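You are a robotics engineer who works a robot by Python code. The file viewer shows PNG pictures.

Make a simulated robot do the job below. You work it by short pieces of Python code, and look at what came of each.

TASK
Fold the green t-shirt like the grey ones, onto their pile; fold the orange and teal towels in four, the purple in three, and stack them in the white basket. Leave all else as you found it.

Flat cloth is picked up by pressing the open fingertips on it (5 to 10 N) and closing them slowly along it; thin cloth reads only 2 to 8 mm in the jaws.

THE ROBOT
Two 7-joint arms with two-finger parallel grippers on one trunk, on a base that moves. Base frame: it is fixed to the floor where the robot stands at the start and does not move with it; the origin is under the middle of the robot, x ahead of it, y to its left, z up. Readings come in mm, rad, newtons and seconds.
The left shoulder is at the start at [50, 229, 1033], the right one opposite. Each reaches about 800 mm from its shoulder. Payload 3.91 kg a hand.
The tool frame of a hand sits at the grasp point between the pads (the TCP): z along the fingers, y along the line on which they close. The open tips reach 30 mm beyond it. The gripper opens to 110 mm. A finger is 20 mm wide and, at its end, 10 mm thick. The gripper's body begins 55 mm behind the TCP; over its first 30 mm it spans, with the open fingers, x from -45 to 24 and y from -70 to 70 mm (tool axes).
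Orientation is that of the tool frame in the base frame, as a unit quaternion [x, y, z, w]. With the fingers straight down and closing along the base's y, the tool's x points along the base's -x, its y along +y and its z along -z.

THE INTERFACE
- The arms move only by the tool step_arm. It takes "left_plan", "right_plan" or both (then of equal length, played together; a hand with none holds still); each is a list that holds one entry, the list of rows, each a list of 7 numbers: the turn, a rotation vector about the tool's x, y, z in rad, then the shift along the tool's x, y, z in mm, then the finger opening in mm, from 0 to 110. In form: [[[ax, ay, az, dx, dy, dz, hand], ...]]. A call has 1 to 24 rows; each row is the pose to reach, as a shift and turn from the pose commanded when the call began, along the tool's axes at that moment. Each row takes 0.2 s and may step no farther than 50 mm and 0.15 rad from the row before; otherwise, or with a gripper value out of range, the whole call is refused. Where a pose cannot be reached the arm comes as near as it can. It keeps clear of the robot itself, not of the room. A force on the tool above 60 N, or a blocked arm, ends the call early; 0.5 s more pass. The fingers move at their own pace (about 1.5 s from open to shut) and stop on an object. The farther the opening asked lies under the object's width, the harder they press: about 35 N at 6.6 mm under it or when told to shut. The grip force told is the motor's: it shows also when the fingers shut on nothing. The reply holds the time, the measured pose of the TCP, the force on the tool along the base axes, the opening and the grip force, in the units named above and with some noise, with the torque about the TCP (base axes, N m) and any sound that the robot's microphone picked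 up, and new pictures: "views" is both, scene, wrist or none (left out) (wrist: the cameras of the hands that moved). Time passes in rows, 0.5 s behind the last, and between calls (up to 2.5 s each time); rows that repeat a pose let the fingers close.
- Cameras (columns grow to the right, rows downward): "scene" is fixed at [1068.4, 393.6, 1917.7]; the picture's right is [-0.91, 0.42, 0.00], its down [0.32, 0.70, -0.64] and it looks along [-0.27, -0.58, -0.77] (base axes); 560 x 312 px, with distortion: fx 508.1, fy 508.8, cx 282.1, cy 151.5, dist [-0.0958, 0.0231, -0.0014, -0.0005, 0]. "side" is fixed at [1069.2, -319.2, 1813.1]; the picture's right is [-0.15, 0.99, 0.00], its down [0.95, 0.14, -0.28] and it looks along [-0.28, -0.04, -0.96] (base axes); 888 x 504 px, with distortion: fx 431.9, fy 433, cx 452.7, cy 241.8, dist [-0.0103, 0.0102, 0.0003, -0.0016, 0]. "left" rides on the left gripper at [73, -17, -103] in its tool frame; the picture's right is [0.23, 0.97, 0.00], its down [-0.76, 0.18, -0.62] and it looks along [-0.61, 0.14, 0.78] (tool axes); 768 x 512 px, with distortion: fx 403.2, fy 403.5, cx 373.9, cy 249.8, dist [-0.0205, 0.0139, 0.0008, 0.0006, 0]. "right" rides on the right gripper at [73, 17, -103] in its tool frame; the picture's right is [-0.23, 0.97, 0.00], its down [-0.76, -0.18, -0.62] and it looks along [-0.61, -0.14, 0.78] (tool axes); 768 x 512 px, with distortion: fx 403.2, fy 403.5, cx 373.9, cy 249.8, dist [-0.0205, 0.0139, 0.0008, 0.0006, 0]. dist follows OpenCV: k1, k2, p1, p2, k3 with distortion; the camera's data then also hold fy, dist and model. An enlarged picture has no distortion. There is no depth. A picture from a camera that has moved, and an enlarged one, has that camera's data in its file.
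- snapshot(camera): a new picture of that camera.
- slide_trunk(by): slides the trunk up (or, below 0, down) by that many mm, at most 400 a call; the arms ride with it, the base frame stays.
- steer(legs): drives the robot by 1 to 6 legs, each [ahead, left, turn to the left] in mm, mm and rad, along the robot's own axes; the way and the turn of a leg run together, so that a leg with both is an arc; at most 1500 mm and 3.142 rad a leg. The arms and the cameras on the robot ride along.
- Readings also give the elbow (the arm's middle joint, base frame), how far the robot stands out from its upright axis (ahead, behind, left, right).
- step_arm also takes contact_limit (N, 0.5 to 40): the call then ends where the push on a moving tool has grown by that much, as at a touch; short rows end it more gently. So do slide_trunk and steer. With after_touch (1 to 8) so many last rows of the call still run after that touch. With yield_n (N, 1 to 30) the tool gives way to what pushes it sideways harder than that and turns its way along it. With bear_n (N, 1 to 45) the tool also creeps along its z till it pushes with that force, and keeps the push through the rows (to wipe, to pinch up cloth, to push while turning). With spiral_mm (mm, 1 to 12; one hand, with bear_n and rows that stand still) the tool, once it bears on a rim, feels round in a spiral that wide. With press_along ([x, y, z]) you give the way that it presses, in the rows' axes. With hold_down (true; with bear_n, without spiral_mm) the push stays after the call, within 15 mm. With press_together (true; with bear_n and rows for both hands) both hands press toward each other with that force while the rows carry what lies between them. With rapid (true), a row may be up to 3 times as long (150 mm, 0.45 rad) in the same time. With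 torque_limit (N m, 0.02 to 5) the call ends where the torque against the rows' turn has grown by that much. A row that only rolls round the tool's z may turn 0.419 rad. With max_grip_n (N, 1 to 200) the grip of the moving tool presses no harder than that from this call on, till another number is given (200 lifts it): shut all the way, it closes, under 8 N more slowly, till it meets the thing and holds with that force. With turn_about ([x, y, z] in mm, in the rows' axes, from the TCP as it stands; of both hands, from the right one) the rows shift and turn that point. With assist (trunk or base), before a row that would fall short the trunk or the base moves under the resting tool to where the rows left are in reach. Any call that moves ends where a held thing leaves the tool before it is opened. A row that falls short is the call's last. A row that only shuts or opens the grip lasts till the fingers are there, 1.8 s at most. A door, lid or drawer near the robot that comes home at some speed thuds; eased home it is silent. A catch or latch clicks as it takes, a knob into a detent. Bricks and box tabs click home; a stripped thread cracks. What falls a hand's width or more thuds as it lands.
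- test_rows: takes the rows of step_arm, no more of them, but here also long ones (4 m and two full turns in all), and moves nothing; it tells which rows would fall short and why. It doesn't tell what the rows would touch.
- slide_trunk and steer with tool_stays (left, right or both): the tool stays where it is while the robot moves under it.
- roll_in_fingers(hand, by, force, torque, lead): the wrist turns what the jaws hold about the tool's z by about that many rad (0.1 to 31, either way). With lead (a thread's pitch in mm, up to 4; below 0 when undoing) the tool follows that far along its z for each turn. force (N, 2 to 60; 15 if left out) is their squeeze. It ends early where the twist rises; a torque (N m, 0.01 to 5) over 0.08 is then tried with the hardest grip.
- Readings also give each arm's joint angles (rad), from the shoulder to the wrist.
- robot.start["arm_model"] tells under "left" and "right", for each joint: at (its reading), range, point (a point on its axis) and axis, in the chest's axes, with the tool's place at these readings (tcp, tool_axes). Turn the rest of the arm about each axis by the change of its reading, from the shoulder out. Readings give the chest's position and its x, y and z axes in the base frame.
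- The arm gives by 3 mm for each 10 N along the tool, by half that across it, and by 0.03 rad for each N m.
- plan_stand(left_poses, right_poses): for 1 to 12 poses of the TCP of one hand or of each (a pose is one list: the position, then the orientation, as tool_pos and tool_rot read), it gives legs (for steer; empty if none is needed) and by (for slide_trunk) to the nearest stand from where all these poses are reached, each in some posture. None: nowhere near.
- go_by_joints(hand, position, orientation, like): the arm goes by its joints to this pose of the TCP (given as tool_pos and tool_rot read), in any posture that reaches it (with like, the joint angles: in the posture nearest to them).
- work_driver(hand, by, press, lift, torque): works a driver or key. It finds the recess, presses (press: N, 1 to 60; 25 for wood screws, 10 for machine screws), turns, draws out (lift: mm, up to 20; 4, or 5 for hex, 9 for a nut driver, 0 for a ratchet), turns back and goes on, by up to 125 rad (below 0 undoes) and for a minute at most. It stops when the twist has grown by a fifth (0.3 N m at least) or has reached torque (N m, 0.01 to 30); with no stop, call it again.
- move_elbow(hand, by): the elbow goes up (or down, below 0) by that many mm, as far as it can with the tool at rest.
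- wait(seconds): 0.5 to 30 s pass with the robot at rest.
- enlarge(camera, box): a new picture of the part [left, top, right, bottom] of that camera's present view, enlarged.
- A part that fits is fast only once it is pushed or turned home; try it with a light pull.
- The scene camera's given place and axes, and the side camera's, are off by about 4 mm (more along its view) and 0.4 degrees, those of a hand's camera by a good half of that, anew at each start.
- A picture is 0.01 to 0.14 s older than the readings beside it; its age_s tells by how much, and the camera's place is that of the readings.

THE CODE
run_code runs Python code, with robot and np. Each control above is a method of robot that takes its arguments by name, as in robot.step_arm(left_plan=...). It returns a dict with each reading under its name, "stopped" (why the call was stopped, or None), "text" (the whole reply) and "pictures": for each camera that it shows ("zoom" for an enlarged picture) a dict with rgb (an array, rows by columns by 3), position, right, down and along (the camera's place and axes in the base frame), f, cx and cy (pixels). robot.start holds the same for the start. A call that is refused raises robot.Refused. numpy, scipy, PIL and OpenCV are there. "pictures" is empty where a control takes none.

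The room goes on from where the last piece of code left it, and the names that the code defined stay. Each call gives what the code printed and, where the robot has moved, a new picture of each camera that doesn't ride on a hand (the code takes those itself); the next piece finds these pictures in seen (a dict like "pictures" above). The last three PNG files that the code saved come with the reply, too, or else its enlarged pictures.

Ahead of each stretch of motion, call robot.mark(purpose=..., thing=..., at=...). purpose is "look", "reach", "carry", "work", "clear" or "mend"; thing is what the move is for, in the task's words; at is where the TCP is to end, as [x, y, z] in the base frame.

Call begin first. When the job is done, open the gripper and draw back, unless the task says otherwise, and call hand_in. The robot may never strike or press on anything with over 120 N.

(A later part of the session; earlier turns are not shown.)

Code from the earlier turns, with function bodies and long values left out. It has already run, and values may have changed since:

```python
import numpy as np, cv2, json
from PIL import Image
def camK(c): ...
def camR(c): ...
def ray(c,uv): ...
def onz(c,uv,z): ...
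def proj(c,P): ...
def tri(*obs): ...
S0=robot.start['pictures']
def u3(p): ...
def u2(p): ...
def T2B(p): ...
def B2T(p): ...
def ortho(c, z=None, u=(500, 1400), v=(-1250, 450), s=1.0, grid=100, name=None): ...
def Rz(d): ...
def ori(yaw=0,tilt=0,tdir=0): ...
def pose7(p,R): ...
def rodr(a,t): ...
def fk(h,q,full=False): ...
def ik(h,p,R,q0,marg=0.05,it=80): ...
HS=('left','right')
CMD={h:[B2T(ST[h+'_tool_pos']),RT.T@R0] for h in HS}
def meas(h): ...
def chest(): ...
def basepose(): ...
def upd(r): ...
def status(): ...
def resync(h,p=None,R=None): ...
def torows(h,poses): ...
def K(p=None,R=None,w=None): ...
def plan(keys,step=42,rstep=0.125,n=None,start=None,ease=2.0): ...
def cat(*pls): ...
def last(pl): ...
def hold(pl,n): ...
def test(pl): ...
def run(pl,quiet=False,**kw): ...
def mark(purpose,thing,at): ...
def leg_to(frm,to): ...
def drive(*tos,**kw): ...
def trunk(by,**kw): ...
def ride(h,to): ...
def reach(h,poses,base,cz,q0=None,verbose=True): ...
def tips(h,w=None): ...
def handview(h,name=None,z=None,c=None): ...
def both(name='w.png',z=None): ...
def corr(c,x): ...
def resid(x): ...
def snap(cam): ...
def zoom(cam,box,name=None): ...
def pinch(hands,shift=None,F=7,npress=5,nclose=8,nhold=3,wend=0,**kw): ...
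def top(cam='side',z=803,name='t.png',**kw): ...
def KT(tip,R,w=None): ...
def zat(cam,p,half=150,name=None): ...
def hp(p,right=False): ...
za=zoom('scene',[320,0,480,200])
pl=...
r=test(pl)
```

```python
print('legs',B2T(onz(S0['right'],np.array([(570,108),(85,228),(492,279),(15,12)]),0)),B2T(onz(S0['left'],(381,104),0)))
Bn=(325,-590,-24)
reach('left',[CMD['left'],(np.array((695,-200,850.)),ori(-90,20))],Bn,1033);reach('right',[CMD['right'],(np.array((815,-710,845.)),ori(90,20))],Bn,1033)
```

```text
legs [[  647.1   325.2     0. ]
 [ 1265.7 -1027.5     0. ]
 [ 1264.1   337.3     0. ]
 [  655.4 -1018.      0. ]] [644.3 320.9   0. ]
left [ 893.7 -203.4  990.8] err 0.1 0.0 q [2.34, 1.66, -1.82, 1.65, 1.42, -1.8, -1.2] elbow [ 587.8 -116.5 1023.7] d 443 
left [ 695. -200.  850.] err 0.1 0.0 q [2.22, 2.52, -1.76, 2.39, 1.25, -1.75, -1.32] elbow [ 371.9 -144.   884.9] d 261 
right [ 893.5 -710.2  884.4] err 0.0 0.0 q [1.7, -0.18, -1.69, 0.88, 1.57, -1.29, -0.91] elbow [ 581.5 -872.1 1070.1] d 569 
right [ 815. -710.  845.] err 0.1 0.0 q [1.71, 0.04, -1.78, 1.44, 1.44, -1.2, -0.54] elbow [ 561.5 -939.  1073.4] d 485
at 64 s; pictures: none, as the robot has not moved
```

```python
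Bn=(305,-560,-20)
reach('left',[CMD['left'],(np.array((695,-200,850.)),ori(-90,18)),(np.array((890,-700,835.)),ori(0))],Bn,1033);reach('right',[CMD['right'],(np.array((815,-710,845.)),ori(90,18)),(np.array((660,-700,835.)),ori(0))],Bn,1033)
drive(Bn,tool_stays='both')
pl=plan({'left':[KT((810,-199,925),ori(-90,20)),KT((712,-198,835),ori(-90,20))],
         'right':[KT((862,-710,850),ori(90,20)),KT((827,-710,830),ori(90,20))]},step=26)
r=test(pl)
if 'every row' in r['text']: run(pl)
z2=zat('scene',(800,-350,820),330,'c.png');top(u=(560,1000),v=(-800,50),s=1.4,z=808);both(z=810)
```

```text
left [ 893.7 -203.4  990.8] err 0.0 0.0 q [2.25, 1.46, -1.88, 1.59, 1.51, -1.66, -1.12] elbow [ 578.4  -90.5 1062.6] d 456 
left [ 695. -200.  850.] err 0.0 0.0 q [2.18, 2.24, -1.91, 2.39, 1.27, -1.66, -1.07] elbow [384.  -73.9 926.4] d 262 
left [ 890. -700.  835.] err 0.0 0.0 q [1.75, 0.09, -2.03, 0.86, 2.0, -1.36, 1.03] elbow [ 722.7 -456.1 1079.1] d 571 
right [ 893.5 -710.2  884.4] err 0.2 0.0 q [1.7, -0.06, -1.7, 0.89, 1.58, -1.28, -0.95] elbow [ 574.4 -860.9 1069.9] d 568 
right [ 815. -710.  845.] err 0.1 0.0 q [1.71, 0.16, -1.78, 1.42, 1.48, -1.22, -0.63] elbow [ 551.7 -925.8 1070.5] d 490 
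right [ 660. -700.  835.] err 0.0 0.0 q [1.71, 0.31, -1.75, 1.86, 1.66, -1.41, 1.18] elbow [ 528.2 -966.1 1072.2] d 397 
t 68.6 stopped: None | base [ 303.4 -560.9  -19.8] chest z 1032.1
  left [ 890.9 -202.2  990.8] z-axis [0.31, 0.01, -0.95] w 2.6 grip 6.8 F [ 0.1 -0.2 -0.4] elbow [ 576.1  -90.5 1059.9] q [2.2, 1.46, -1.82, 1.59, 1.5, -1.66, -1.1]
  right [ 892.5 -708.6  884.7] z-axis [0.31, -0.0, -0.95] w 3.9 grip 35.0 F [-0.3  0.1 -0.1] elbow [ 574.3 -859.2 1066.1] q [1.69, -0.06, -1.68, 0.88, 1.55, -1.3, -0.95]
test(11 rows): every row is in reach
t 71.6 stopped: None | base [ 303.6 -560.8  -19.8] chest z 1032.4
  left [ 702.2 -200.6  861.7] z-axis [0.35, 0.01, -0.94] w 2.6 grip 6.4 F [ 0.4 -0.4 -0.3] elbow [386.8 -69.9 937.2] q [2.14, 2.2, -1.86, 2.38, 1.28, -1.62, -1.04]
  right [ 816.7 -709.5  858.2] z-axis [0.34, -0.0, -0.94] w 3.9 grip 34.9 F [-0.   0.1  0.2] elbow [ 550.1 -928.9 1067.1] q [1.69, 0.18, -1.72, 1.43, 1.42, -1.26, -0.62]
  > left joints allow a turn about the tool's z of: [1.92, -4.189]
  > right joints allow a turn about the tool's z of: [3.665, -2.269]
at 72 s; pictures: scene, side, c.png, t.png, w.png
```

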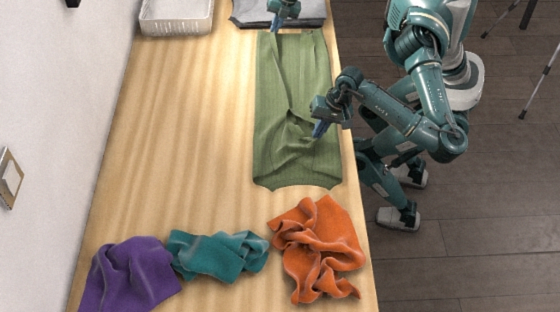

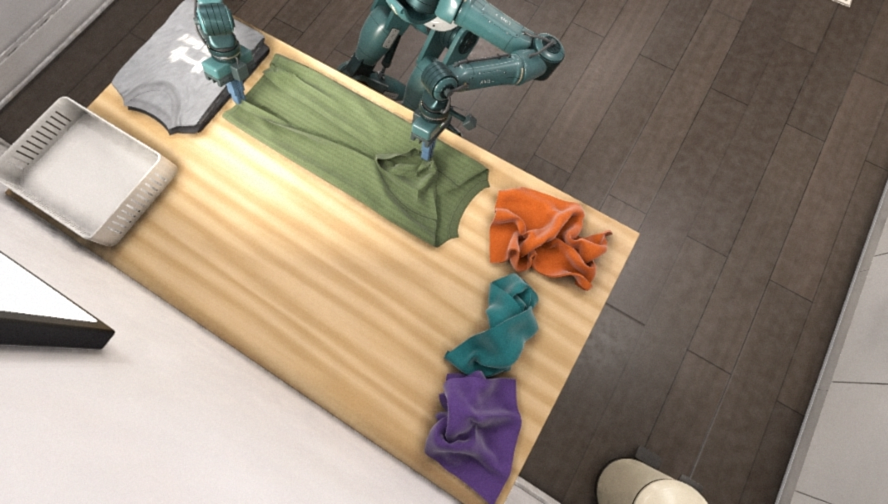

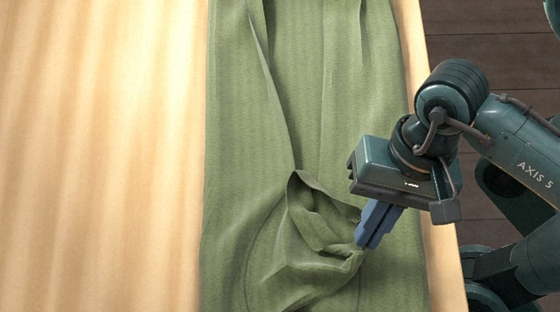

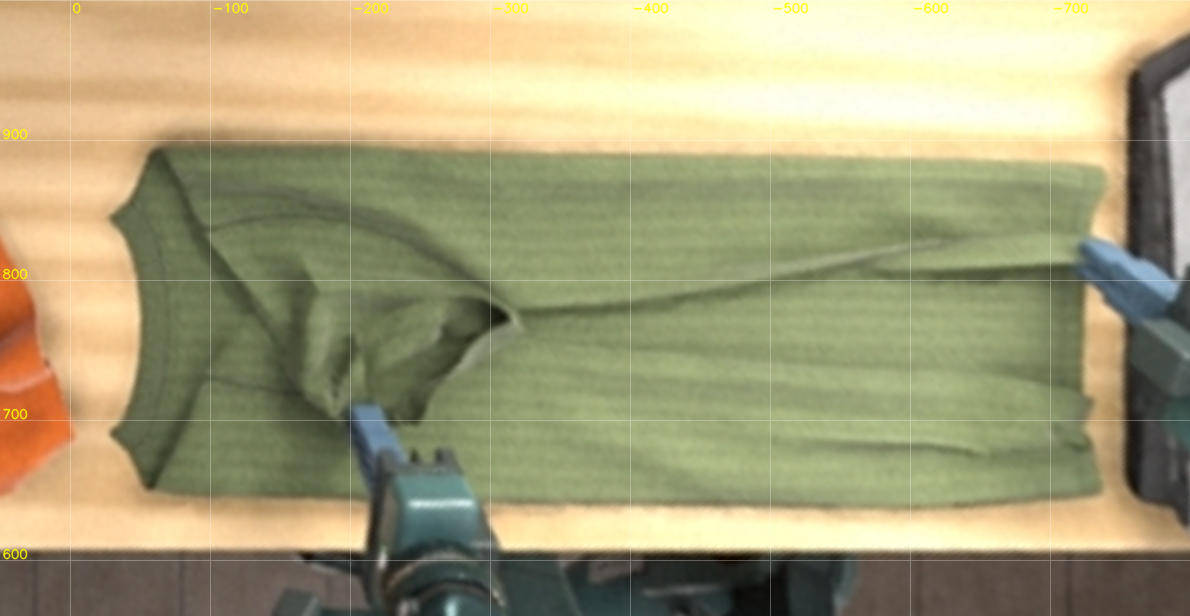

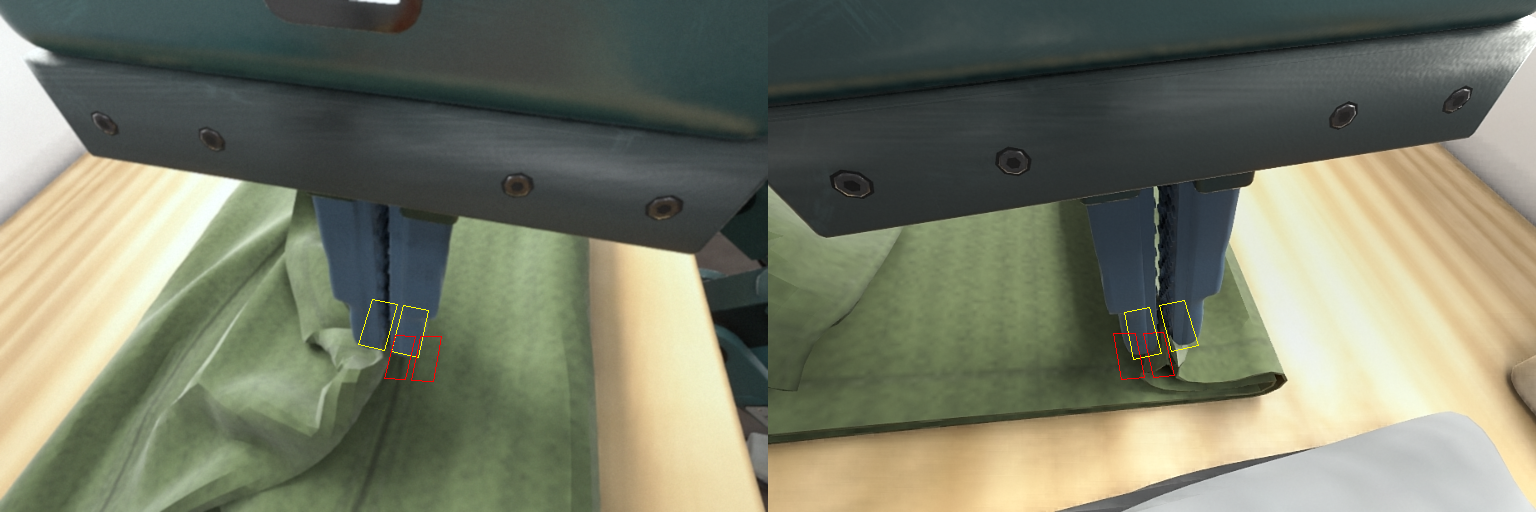

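```python
mark('mend','green t-shirt',(735,-198,853))
pl=plan({'left':[KT((820,-199,925),ori(-90,15)),KT((948,-198,948),ori(-90,5)),KT((850,-197,900),ori(-90,18)),KT((742,-196,826),ori(-90,24))],
         'right':[KT((875,-711,850),ori(90,15)),KT((940,-712,842),ori(90,5)),KT((903,-712,838),ori(90,18)),KT((862,-712,822),ori(90,24))]},step=30)
r=test(pl)
if 'every row' in r['text']: run(pl)
z2=zat('side',(780,-230,820),250,'c.png');top(u=(560,1000),v=(-800,50),s=1.4,z=808);both(z=810)
```

```text
test(20 rows): right hand would fall short: row 9, 10, 11, 12 (row 9: joint 2 at its end (1 is at the shoulder); short by 14.0 mm and 0.035 rad; another posture of the arm reaches the last pose; with assist the robot looks for a place from which the rows are in reach)
at 72 s; pictures: scene, side, c.png, t.png, w.png
```

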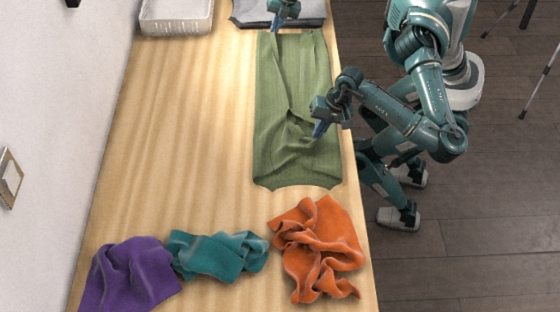

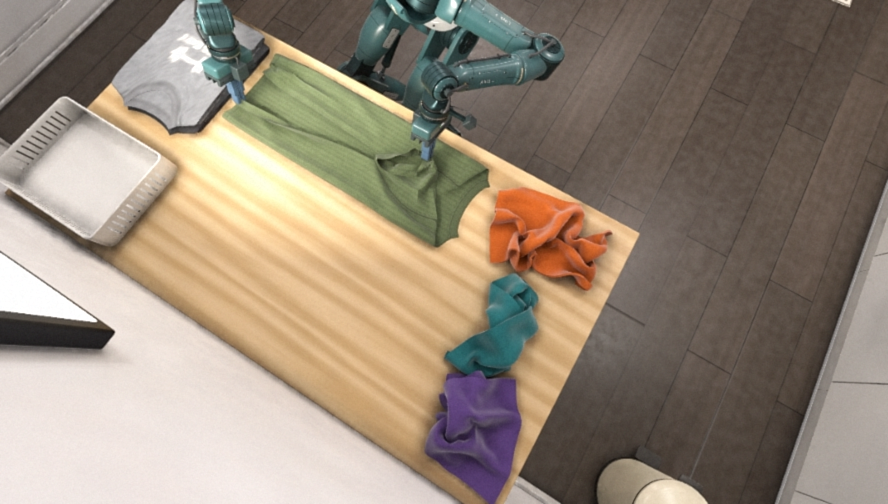

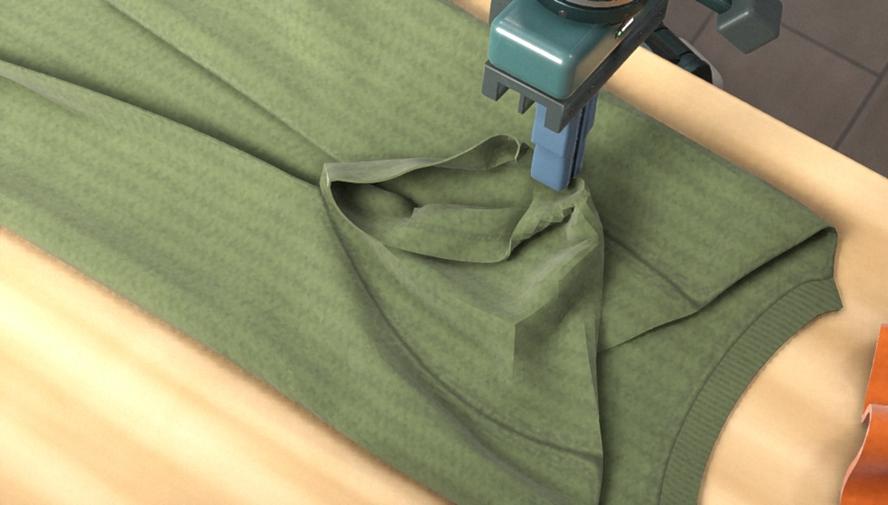

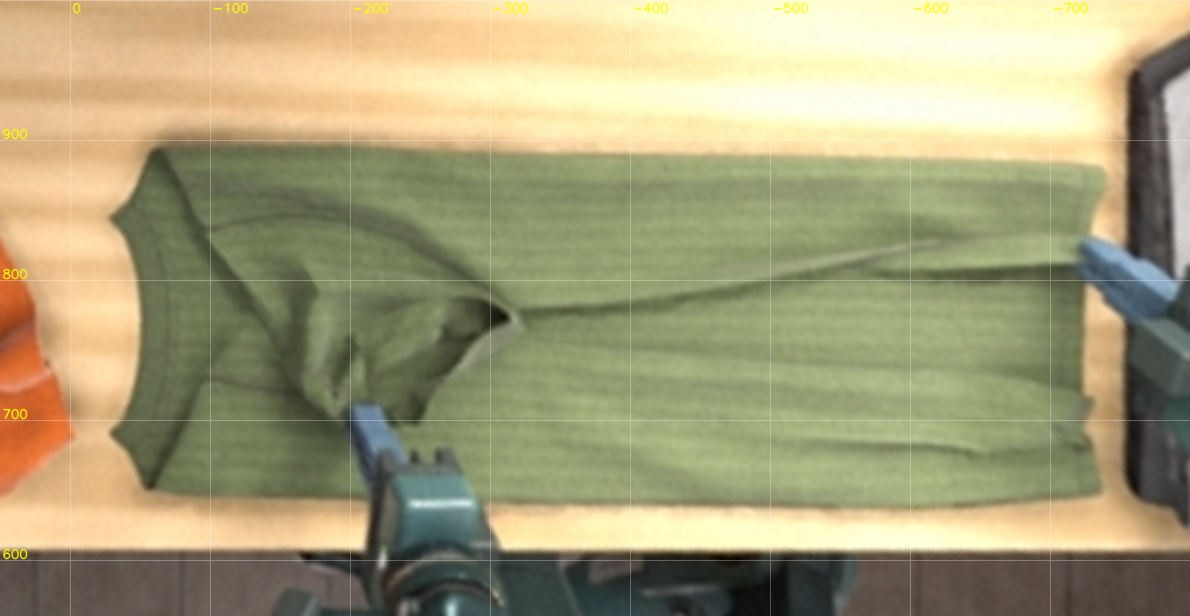

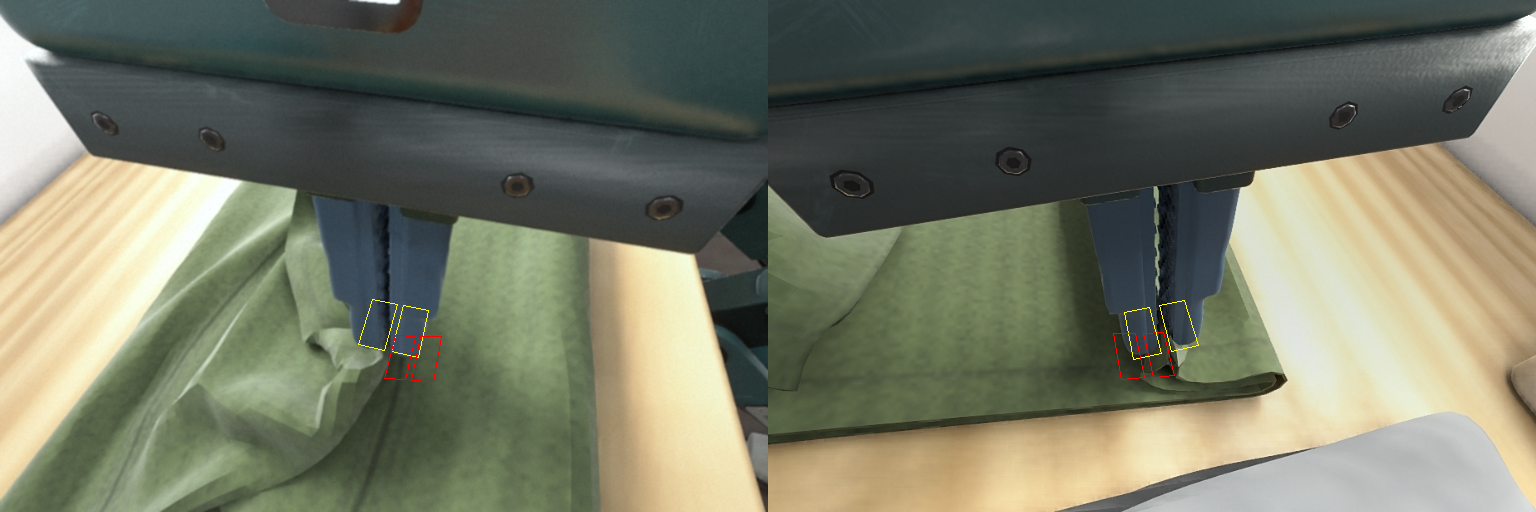

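```python
pl=plan({'left':[KT((820,-199,925),ori(-90,15)),KT((948,-198,948),ori(-90,8)),KT((850,-197,900),ori(-90,18)),KT((742,-196,826),ori(-90,24))],
         'right':[KT((875,-711,850),ori(90,20)),KT((940,-712,842),ori(90,20)),KT((903,-712,838),ori(90,22)),KT((862,-712,822),ori(90,24))]},step=30)
r=test(pl)
if 'every row' in r['text']: run(pl)
z2=zat('side',(780,-230,820),250,'c.png');top(u=(560,1000),v=(-800,50),s=1.4,z=808);both(z=810)
```

```text
test(20 rows): every row is in reach
t 76.3 stopped: None | base [ 303.6 -560.8  -19.8] chest z 1032.2
  left [ 729.6 -195.1  853.5] z-axis [0.41, 0.01, -0.91] w 2.4 grip 6.7 F [ 0.3 -0.3 -0.4] elbow [393.1 -64.7 950.1] q [2.08, 2.16, -1.89, 2.33, 1.22, -1.48, -1.03]
  right [ 850.  -711.7  849.5] z-axis [0.41, -0.0, -0.91] w 3.9 grip 35.1 F [-0.3  0.3  0.1] elbow [ 556.7 -916.3 1063.1] q [1.68, 0.13, -1.76, 1.32, 1.39, -1.16, -0.66]
  > left joints allow a turn about the tool's z of: [1.92, -4.189]
  > right joints allow a turn about the tool's z of: [4.363, -2.269]
at 77 s; pictures: scene, side, c.png, t.png, w.png
```

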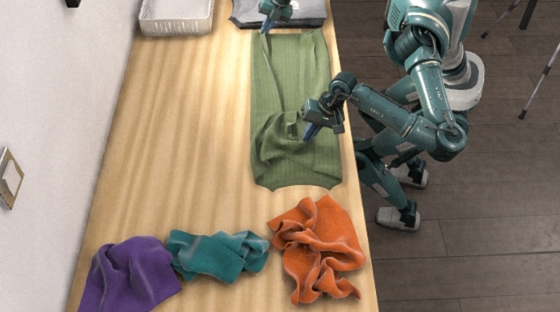

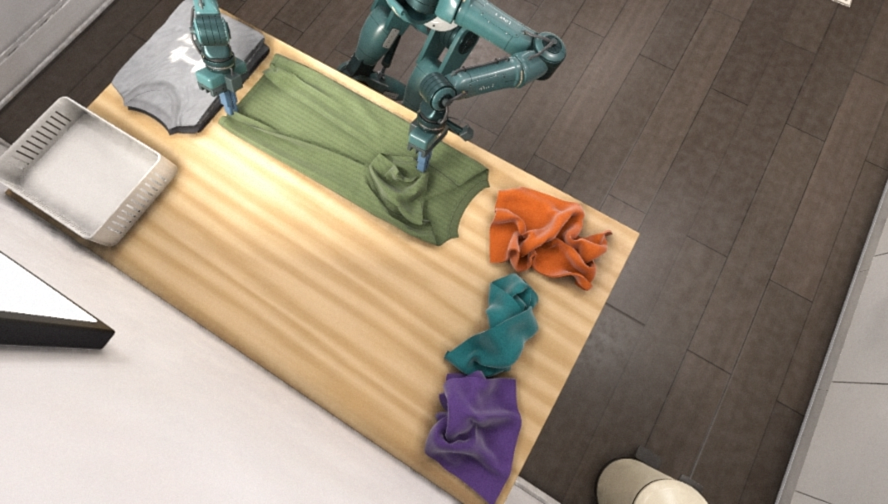

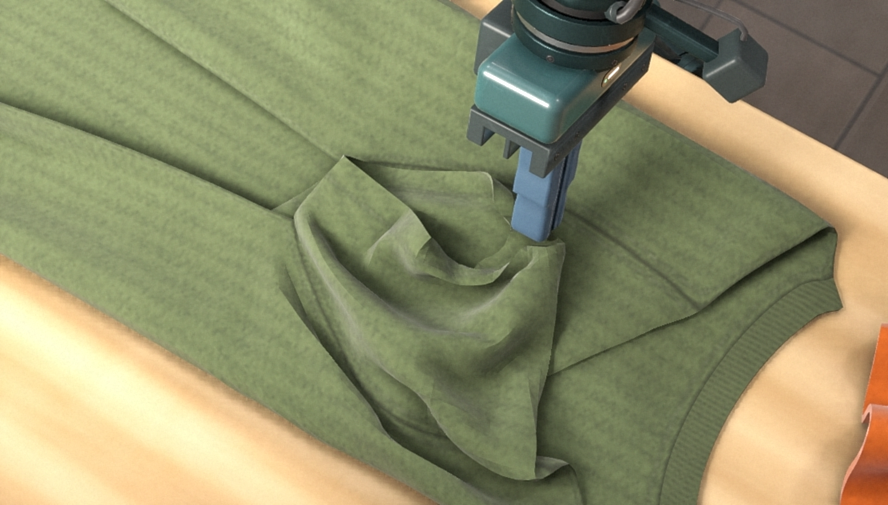

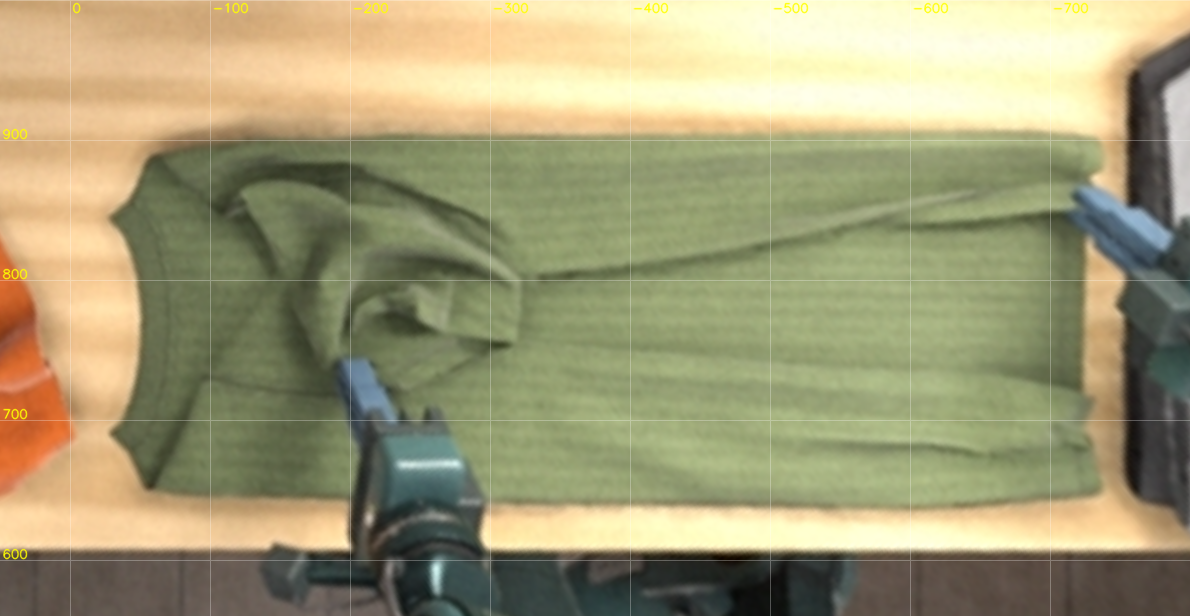

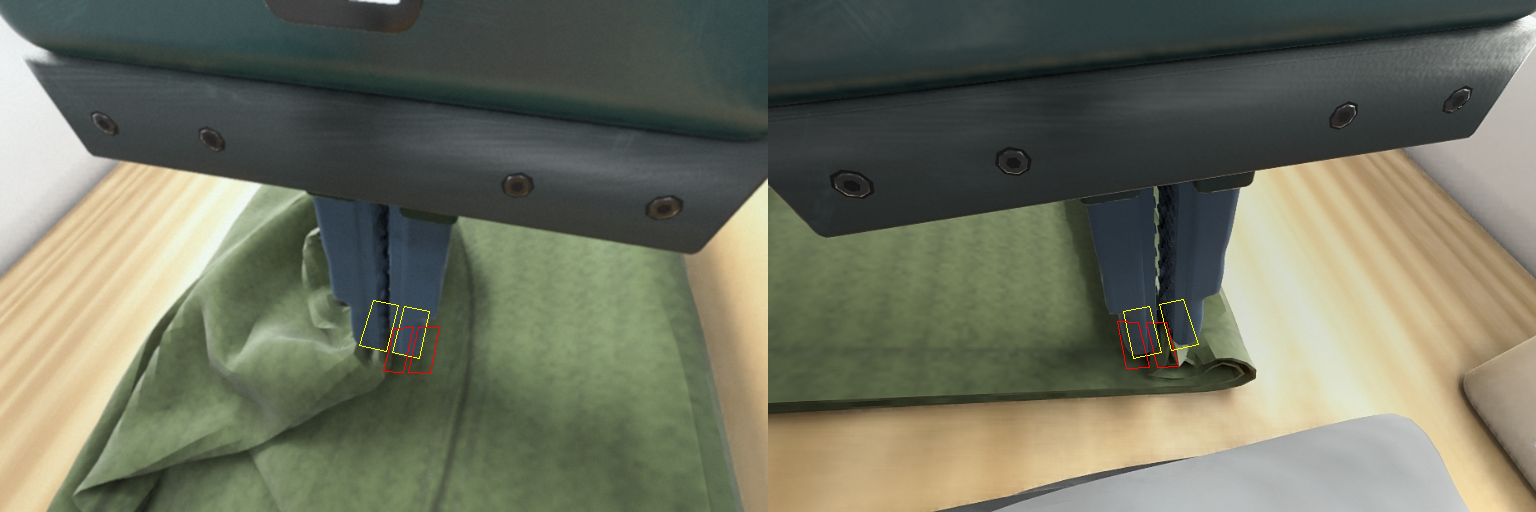

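```python
mark('work','green t-shirt',(690,-200,855))
pl=plan({'left':[KT((715,-199,836),ori(-90,16)),KT((690,-201,828),ori(-90,10))],
         'right':[KT((856,-712,822),ori(90,16)),KT((850,-712,818),ori(90,6))]},step=14)
r=test(pl)
if 'every row' in r['text']: run(pl)
z2=zat('side',(780,-230,820),250,'c.png');both(z=810)
```

```text
test(6 rows): every row is in reach
t 78.2 stopped: None | base [ 303.7 -560.7  -19.8] chest z 1032.2
  left [ 684.8 -201.5  858.3] z-axis [0.18, 0.01, -0.98] w 2.4 grip 6.0 F [ 0.5 -0.3 -0.3] elbow [400.  -61.1 960.1] q [2.05, 2.13, -1.82, 2.34, 1.4, -1.72, -1.0]
  right [ 847.5 -711.9  848. ] z-axis [0.1, 0.0, -0.99] w 3.9 grip 34.8 F [-0.   0.1  0.4] elbow [ 573.6 -870.3 1052.1] q [1.64, -0.03, -1.7, 0.95, 1.65, -1.43, -0.95]
  > left joints allow a turn about the tool's z of: [1.92, -4.014]
  > right joints allow a turn about the tool's z of: [4.014, -1.92]
at 79 s; pictures: scene, side, c.png, w.png
```

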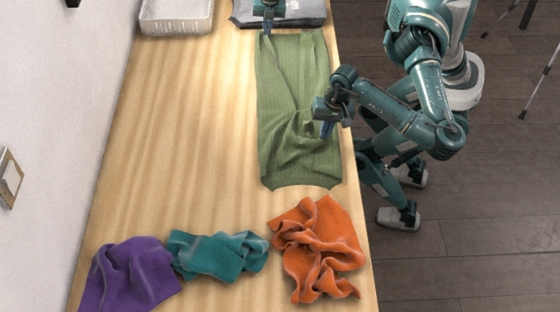

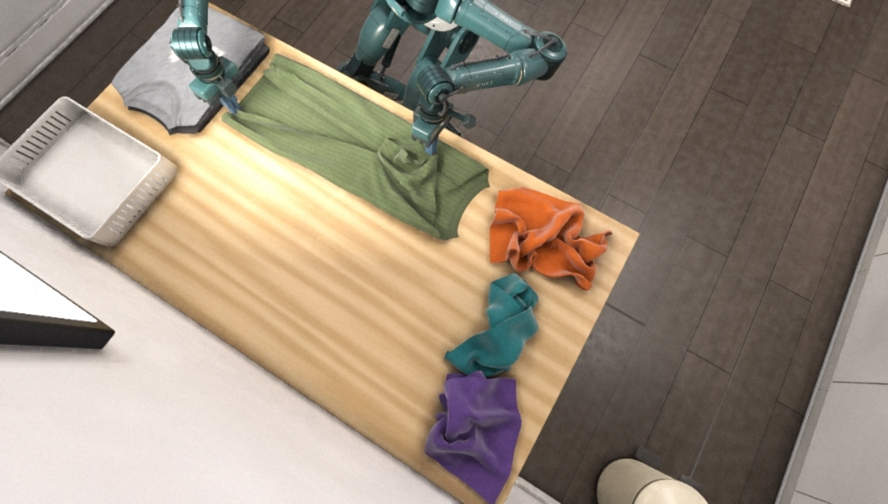

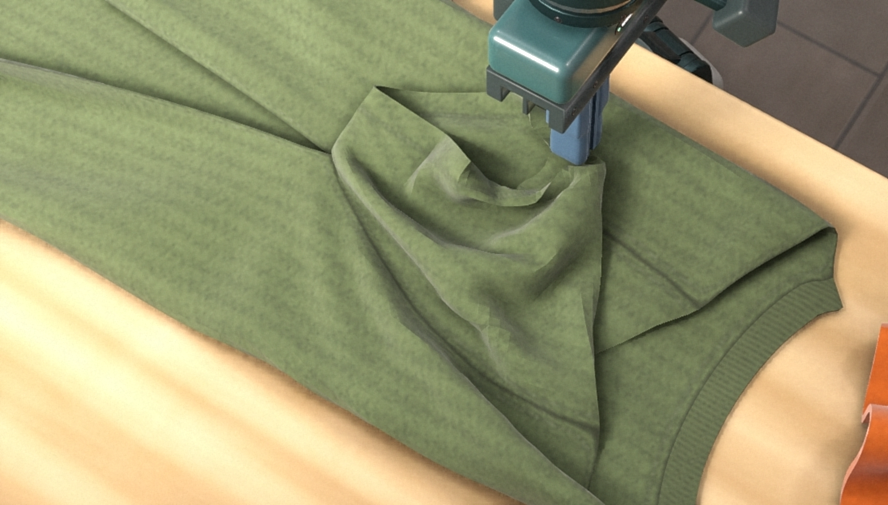

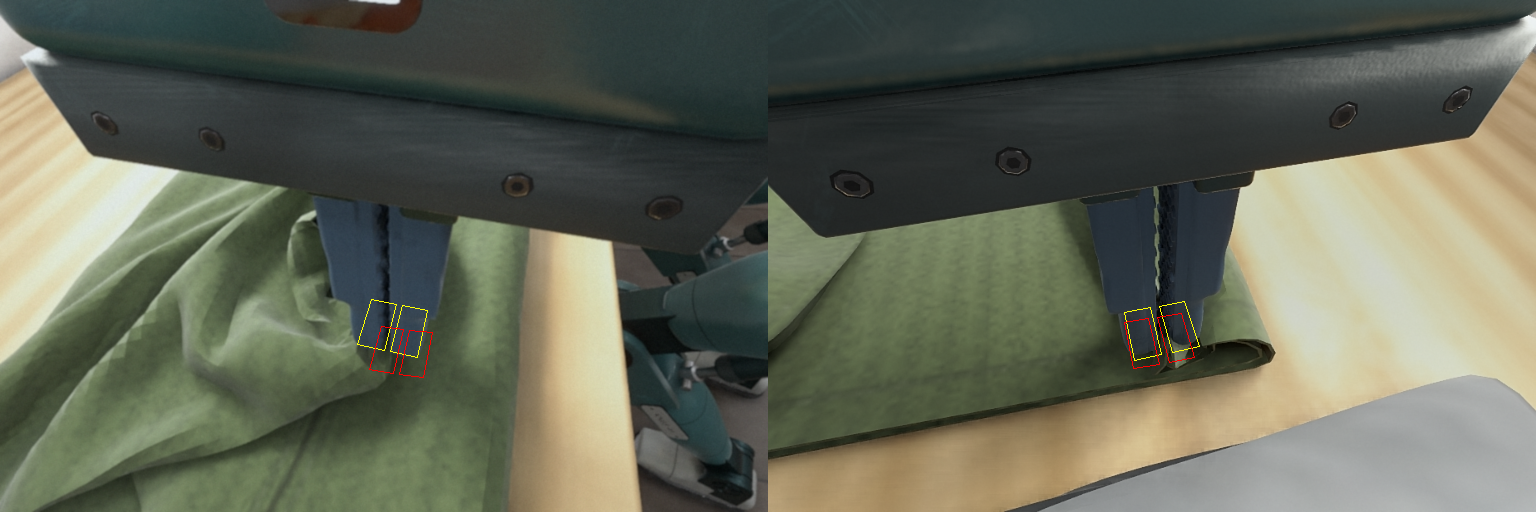

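```python
mark('mend','green t-shirt',(738,-198,857))
pl=plan({'left':[KT((810,-199,935),ori(-90,12)),KT((965,-198,950),ori(-90,6)),KT((860,-198,958),ori(-90,14)),KT((785,-198,905),ori(-90,18)),KT((746,-198,830),ori(-90,20))],
         'right':[KT((880,-711,848),ori(90,16)),KT((945,-712,838),ori(90,22)),KT((912,-712,846),ori(90,22)),KT((885,-712,838),ori(90,18)),KT((866,-712,822),ori(90,12))]},step=36)
r=test(pl)
if 'every row' in r['text']: run(pl)
z2=zat('side',(780,-230,820),250,'c.png');top(u=(560,1000),v=(-800,50),s=1.4,z=808);both(z=810)
```

```text
test(19 rows): every row is in reach
t 82.8 stopped: None | base [ 303.7 -560.7  -19.8] chest z 1032.3
  left [ 736.  -198.   858.8] z-axis [0.35, 0.01, -0.94] w 2.4 grip 6.7 F [ 0.5 -0.2 -0.2] elbow [413.  -57.8 975. ] q [1.98, 2.07, -1.82, 2.28, 1.3, -1.49, -1.0]
  right [ 860.1 -711.8  851.6] z-axis [0.2, -0.01, -0.98] w 3.9 grip 34.8 F [-0.2  0.2 -0.1] elbow [ 570.8 -877.  1055.1] q [1.65, -0.01, -1.7, 1.0, 1.58, -1.35, -0.9]
  > left joints allow a turn about the tool's z of: [1.92, -4.014]
  > right joints allow a turn about the tool's z of: [3.84, -2.094]
at 83 s; pictures: scene, side, c.png, t.png, w.png
```

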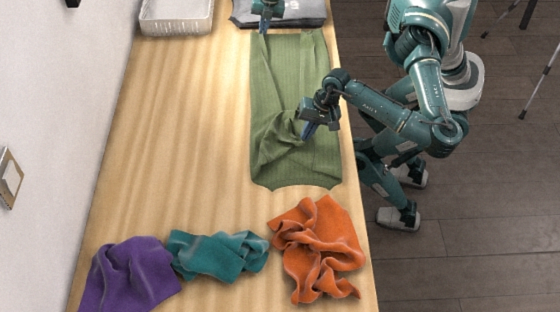

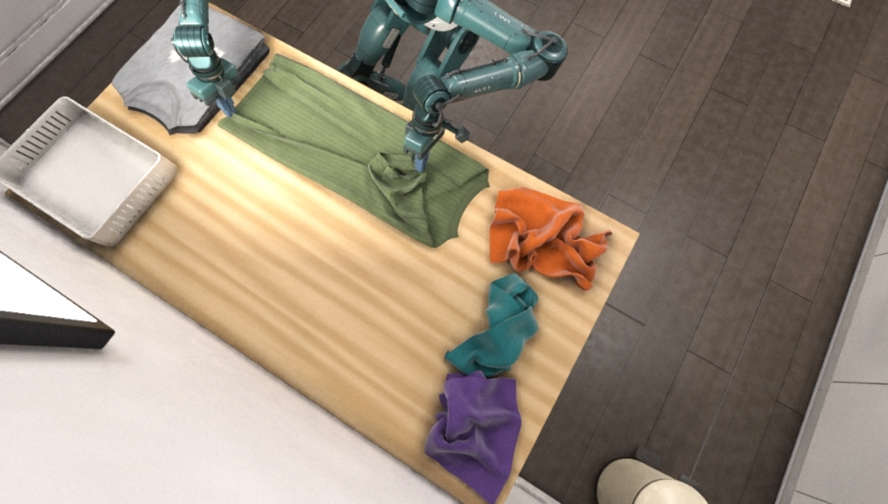

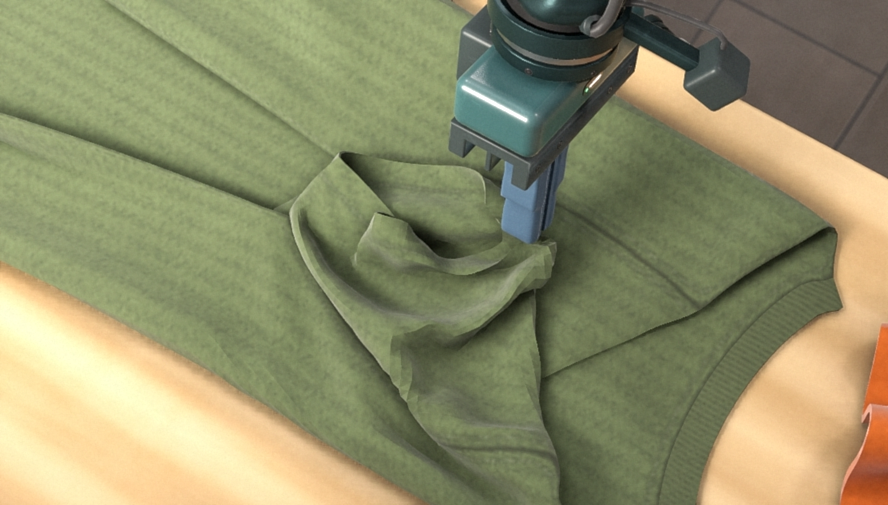

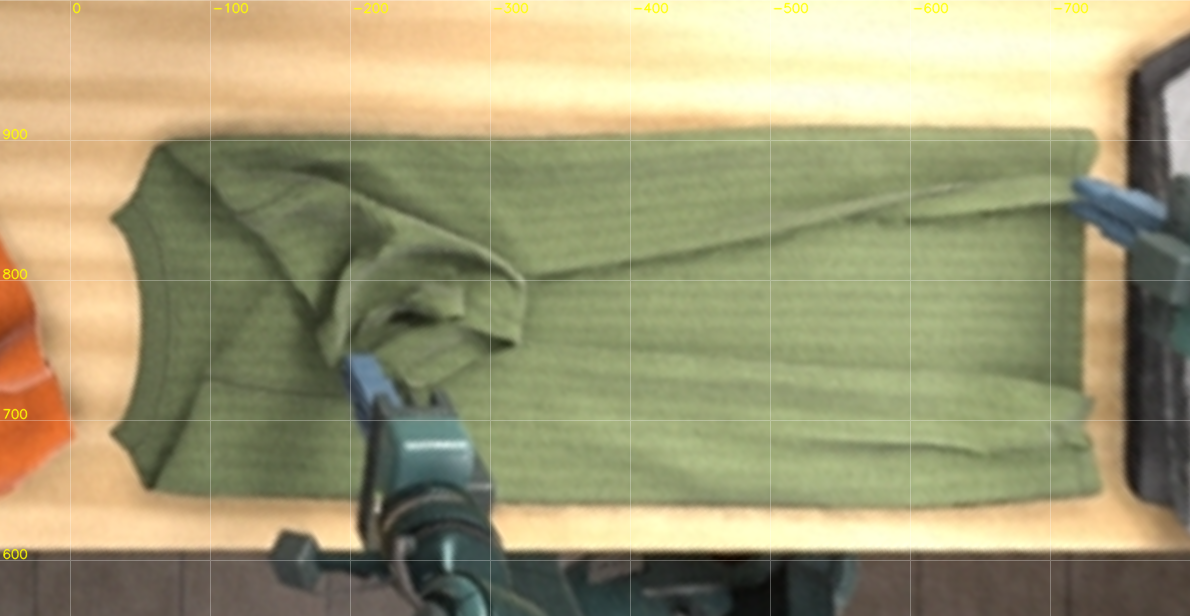

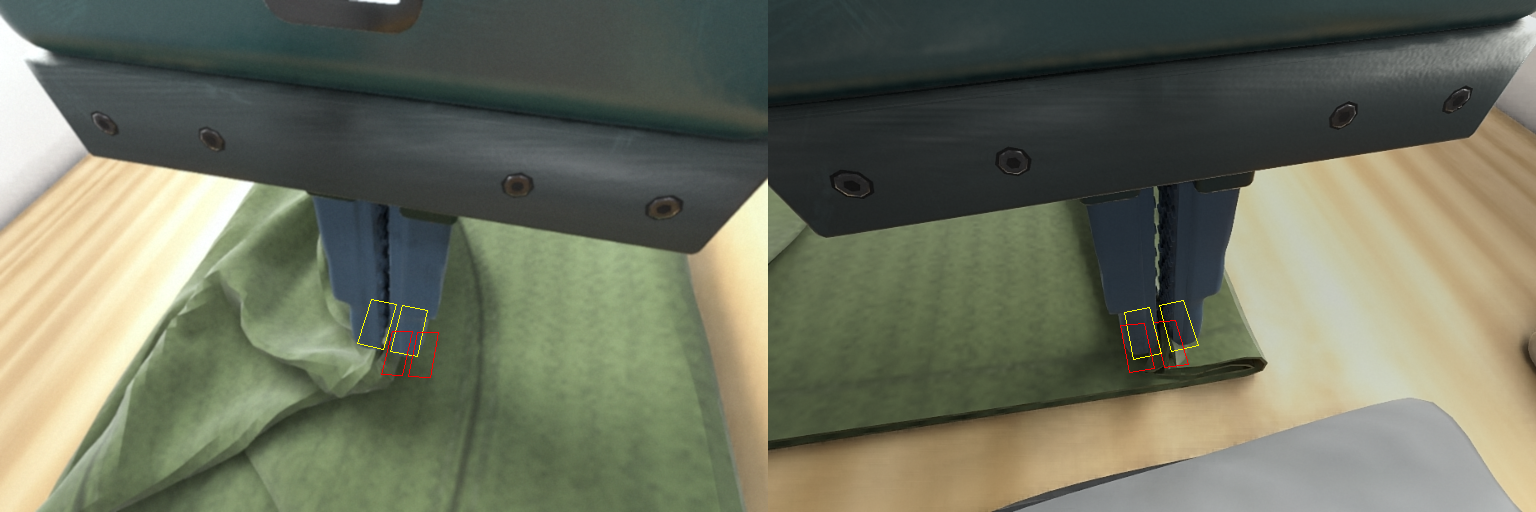

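```python
mark('clear','green t-shirt',(700,-260,920))
pl=plan({'left':[KT((735,-198,829),ori(-90,12),26),KT((715,-198,824),ori(-90,4),30),KT((670,-200,826),ori(-90,0),30),KT((700,-330,890),ori(-70,0),40)],
         'right':[KT((864,-712,821),ori(90,4),26),KT((848,-712,816),ori(90,0),30),KT((790,-712,818),ori(90,0),30),KT((720,-712,880),ori(70,0),40)]},step=26)
r=test(pl)
if 'every row' in r['text']: run(pl)
z2=zat('side',(780,-230,820),250,'c.png');z1=zat('side',(780,-680,820),220,'a.png');top(u=(560,1000),v=(-800,50),s=1.4,z=808);
```

```text
test(13 rows): every row is in reach
t 86.4 stopped: None | base [ 303.6 -560.9  -19.8] chest z 1031.6
  left [ 702.1 -330.7  920.6] z-axis [0.0, 0.01, -1.0] w 37.9 grip 0.0 F [ 0.1 -0.1 -0.1] elbow [ 556.5  -79.2 1039.1] q [1.89, 1.56, -1.58, 2.3, 1.78, -1.8, -0.09]
  right [ 720.1 -712.4  910.2] z-axis [0.0, -0.01, -1.0] w 39.8 grip 0.0 F [-0.6 -0.2  0.1] elbow [ 534.1 -947.5 1098. ] q [1.79, 0.25, -1.63, 1.57, 1.78, -1.57, -0.26]
  > left joints allow a turn about the tool's z of: [2.793, -2.967]
  > right joints allow a turn about the tool's z of: [3.84, -2.618]
at 86 s; pictures: scene, side, c.png, a.png, t.png
```

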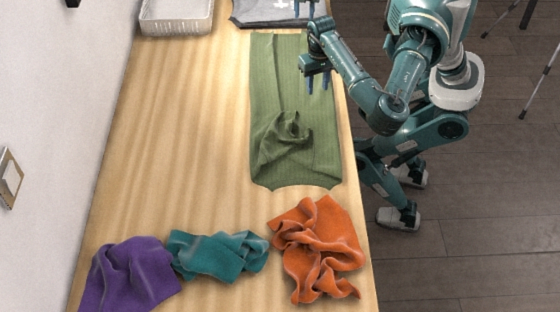

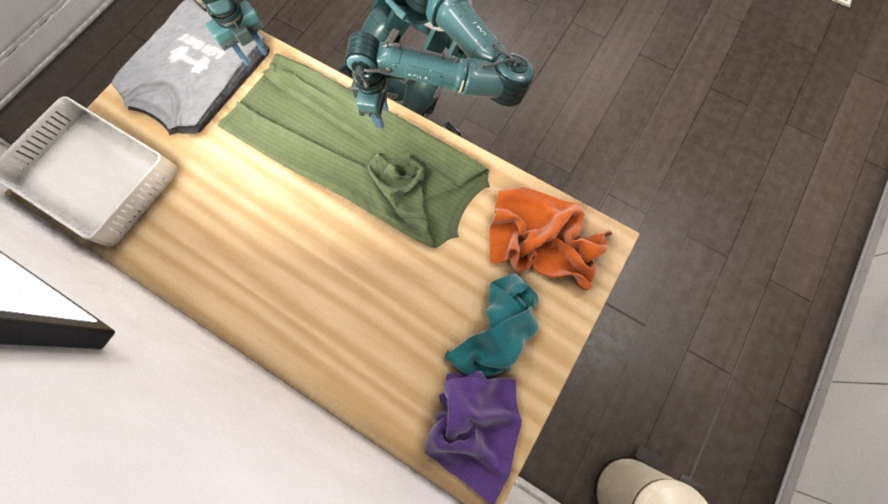

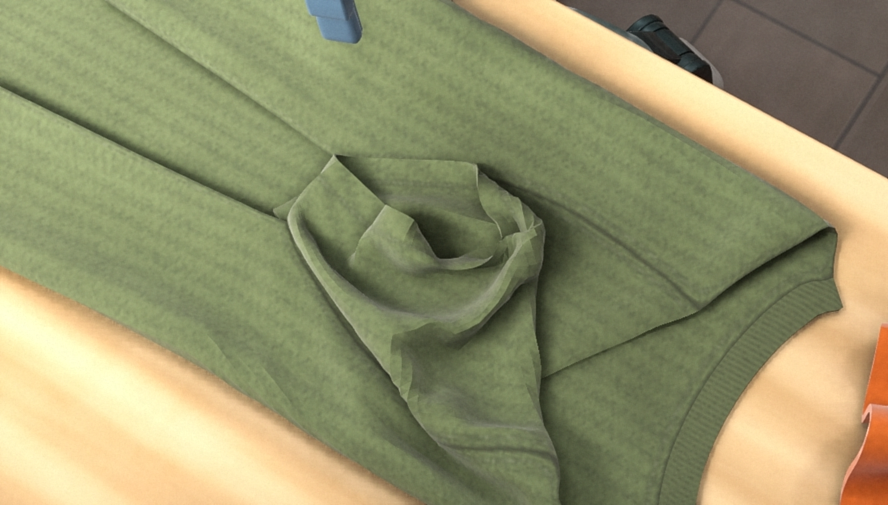

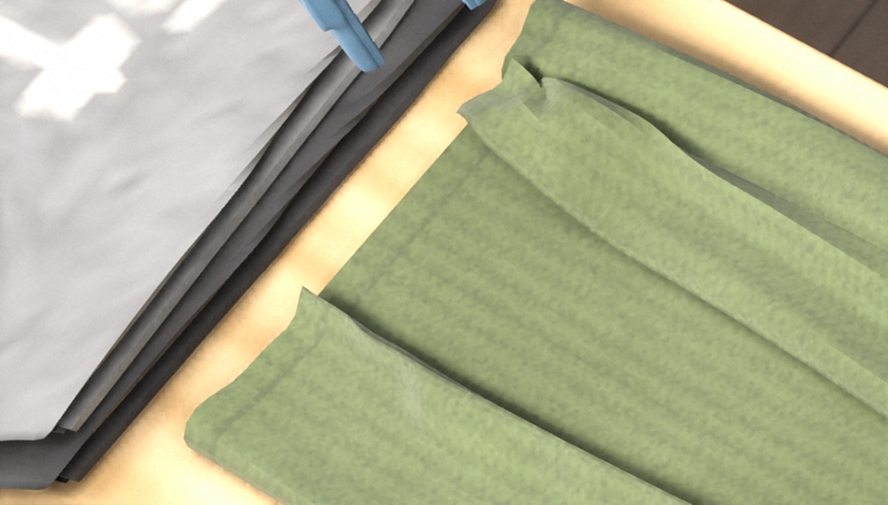

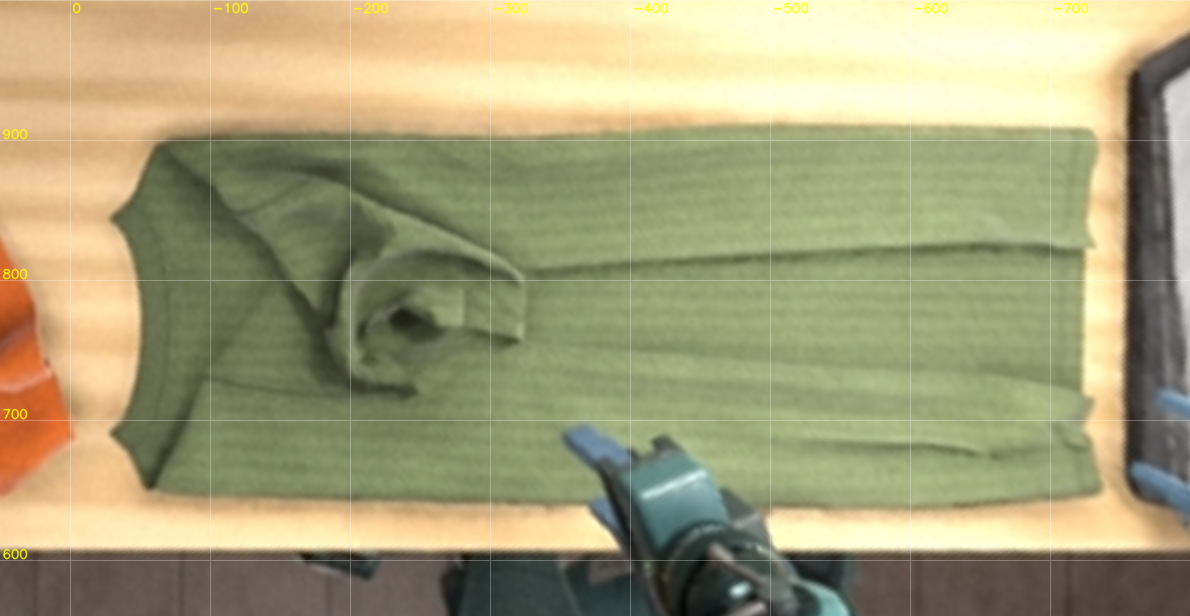

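```python
z2=zat('side',(780,-240,820),170,'c.png');z3=zat('scene',(780,-240,820),130);Image.fromarray(z3['rgb']).resize((1120,624),Image.LANCZOS).save('a.png')
```

```text
at 86 s; pictures: c.png, a.png
```

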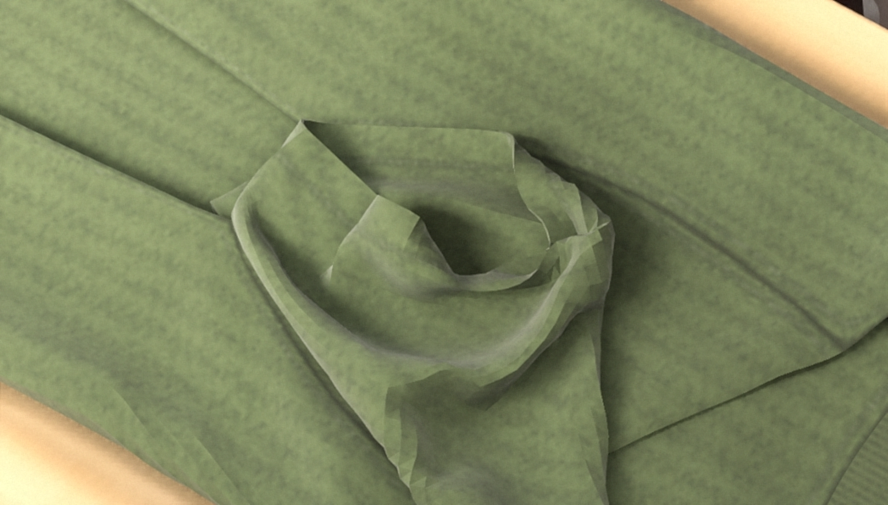

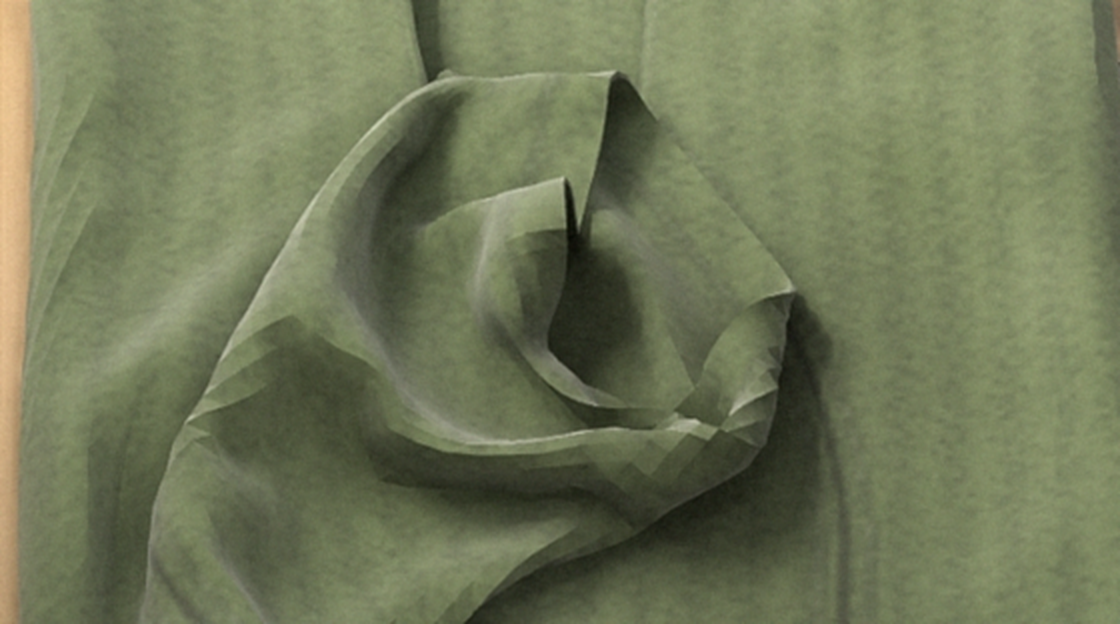

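```python
for a,b in [((616,72),(301,121)),((564,178),(378,195)),((566,232),(418,217)),((548,345),(457,274)),((600,406),(515,284)),((793,291),(512,134)),((440,445),(440,360)),((290,318),(387,385)),((720,430),(600,228))]:
    P,e=tri((z3,(a[0]/2,a[1]/2)),(z2,b));print(B2T(P),e)
```

```text
[ 763.  -314.6  822.3] [0.1, 0.1]
[ 777.8 -267.8  834.9] [0.1, 0.1]
[ 778.1 -249.8  835.8] [0.1, 0.1]
[ 783.1 -232.   816.4] [0.4, 0.4]
[ 773.4 -212.5  815.2] [2.0, 2.0]
[ 725.4 -244.2  819.8] [0.0, 0.0]
[ 807.8 -227.8  787.8] [0.3, 0.3]
[ 841.7 -220.8  840.9] [0.6, 0.6]
[ 745.9 -190.9  832. ] [0.1, 0.1]
at 86 s; pictures: none, as the robot has not moved
```

```python
mark('mend','green t-shirt',(786,-258,851))
pl=plan({'left':[KT((778,-264,862),ori(-10),38),KT((786,-258,821),ori(0),38)]},step=30)
pl=hold(cat(pl,plan({'left':[K(w=0)]},start=last(pl),n=4,ease=.01)),3)
r=test(pl)
if 'every row' in r['text']: run(pl,max_grip_n=10)
handview('left','w.png',z=815);
```

```text
test(19 rows): every row is in reach
t 96.7 stopped: None | base [ 303.6 -560.8  -19.8] chest z 1031.7
  left [ 787.1 -256.5  851.6] z-axis [0.01, 0.01, -1.0] w 2.7 grip 11.1 F [-0.   0.1 -0.1] elbow [ 547.1  -75.6 1032. ] q [1.67, 1.59, -1.64, 1.96, 1.57, -1.6, 0.74]
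  right [ 720.1 -712.3  909.8] z-axis [0.0, -0.01, -1.0] w 39.8 grip 0.0 F [-0.5 -0.1  0.2] elbow [ 534.1 -947.5 1098. ] q [1.79, 0.25, -1.63, 1.57, 1.78, -1.57, -0.26]
  > left joints allow a turn about the tool's z of: [3.665, -2.269]
at 97 s; pictures: scene, side, w.png
```

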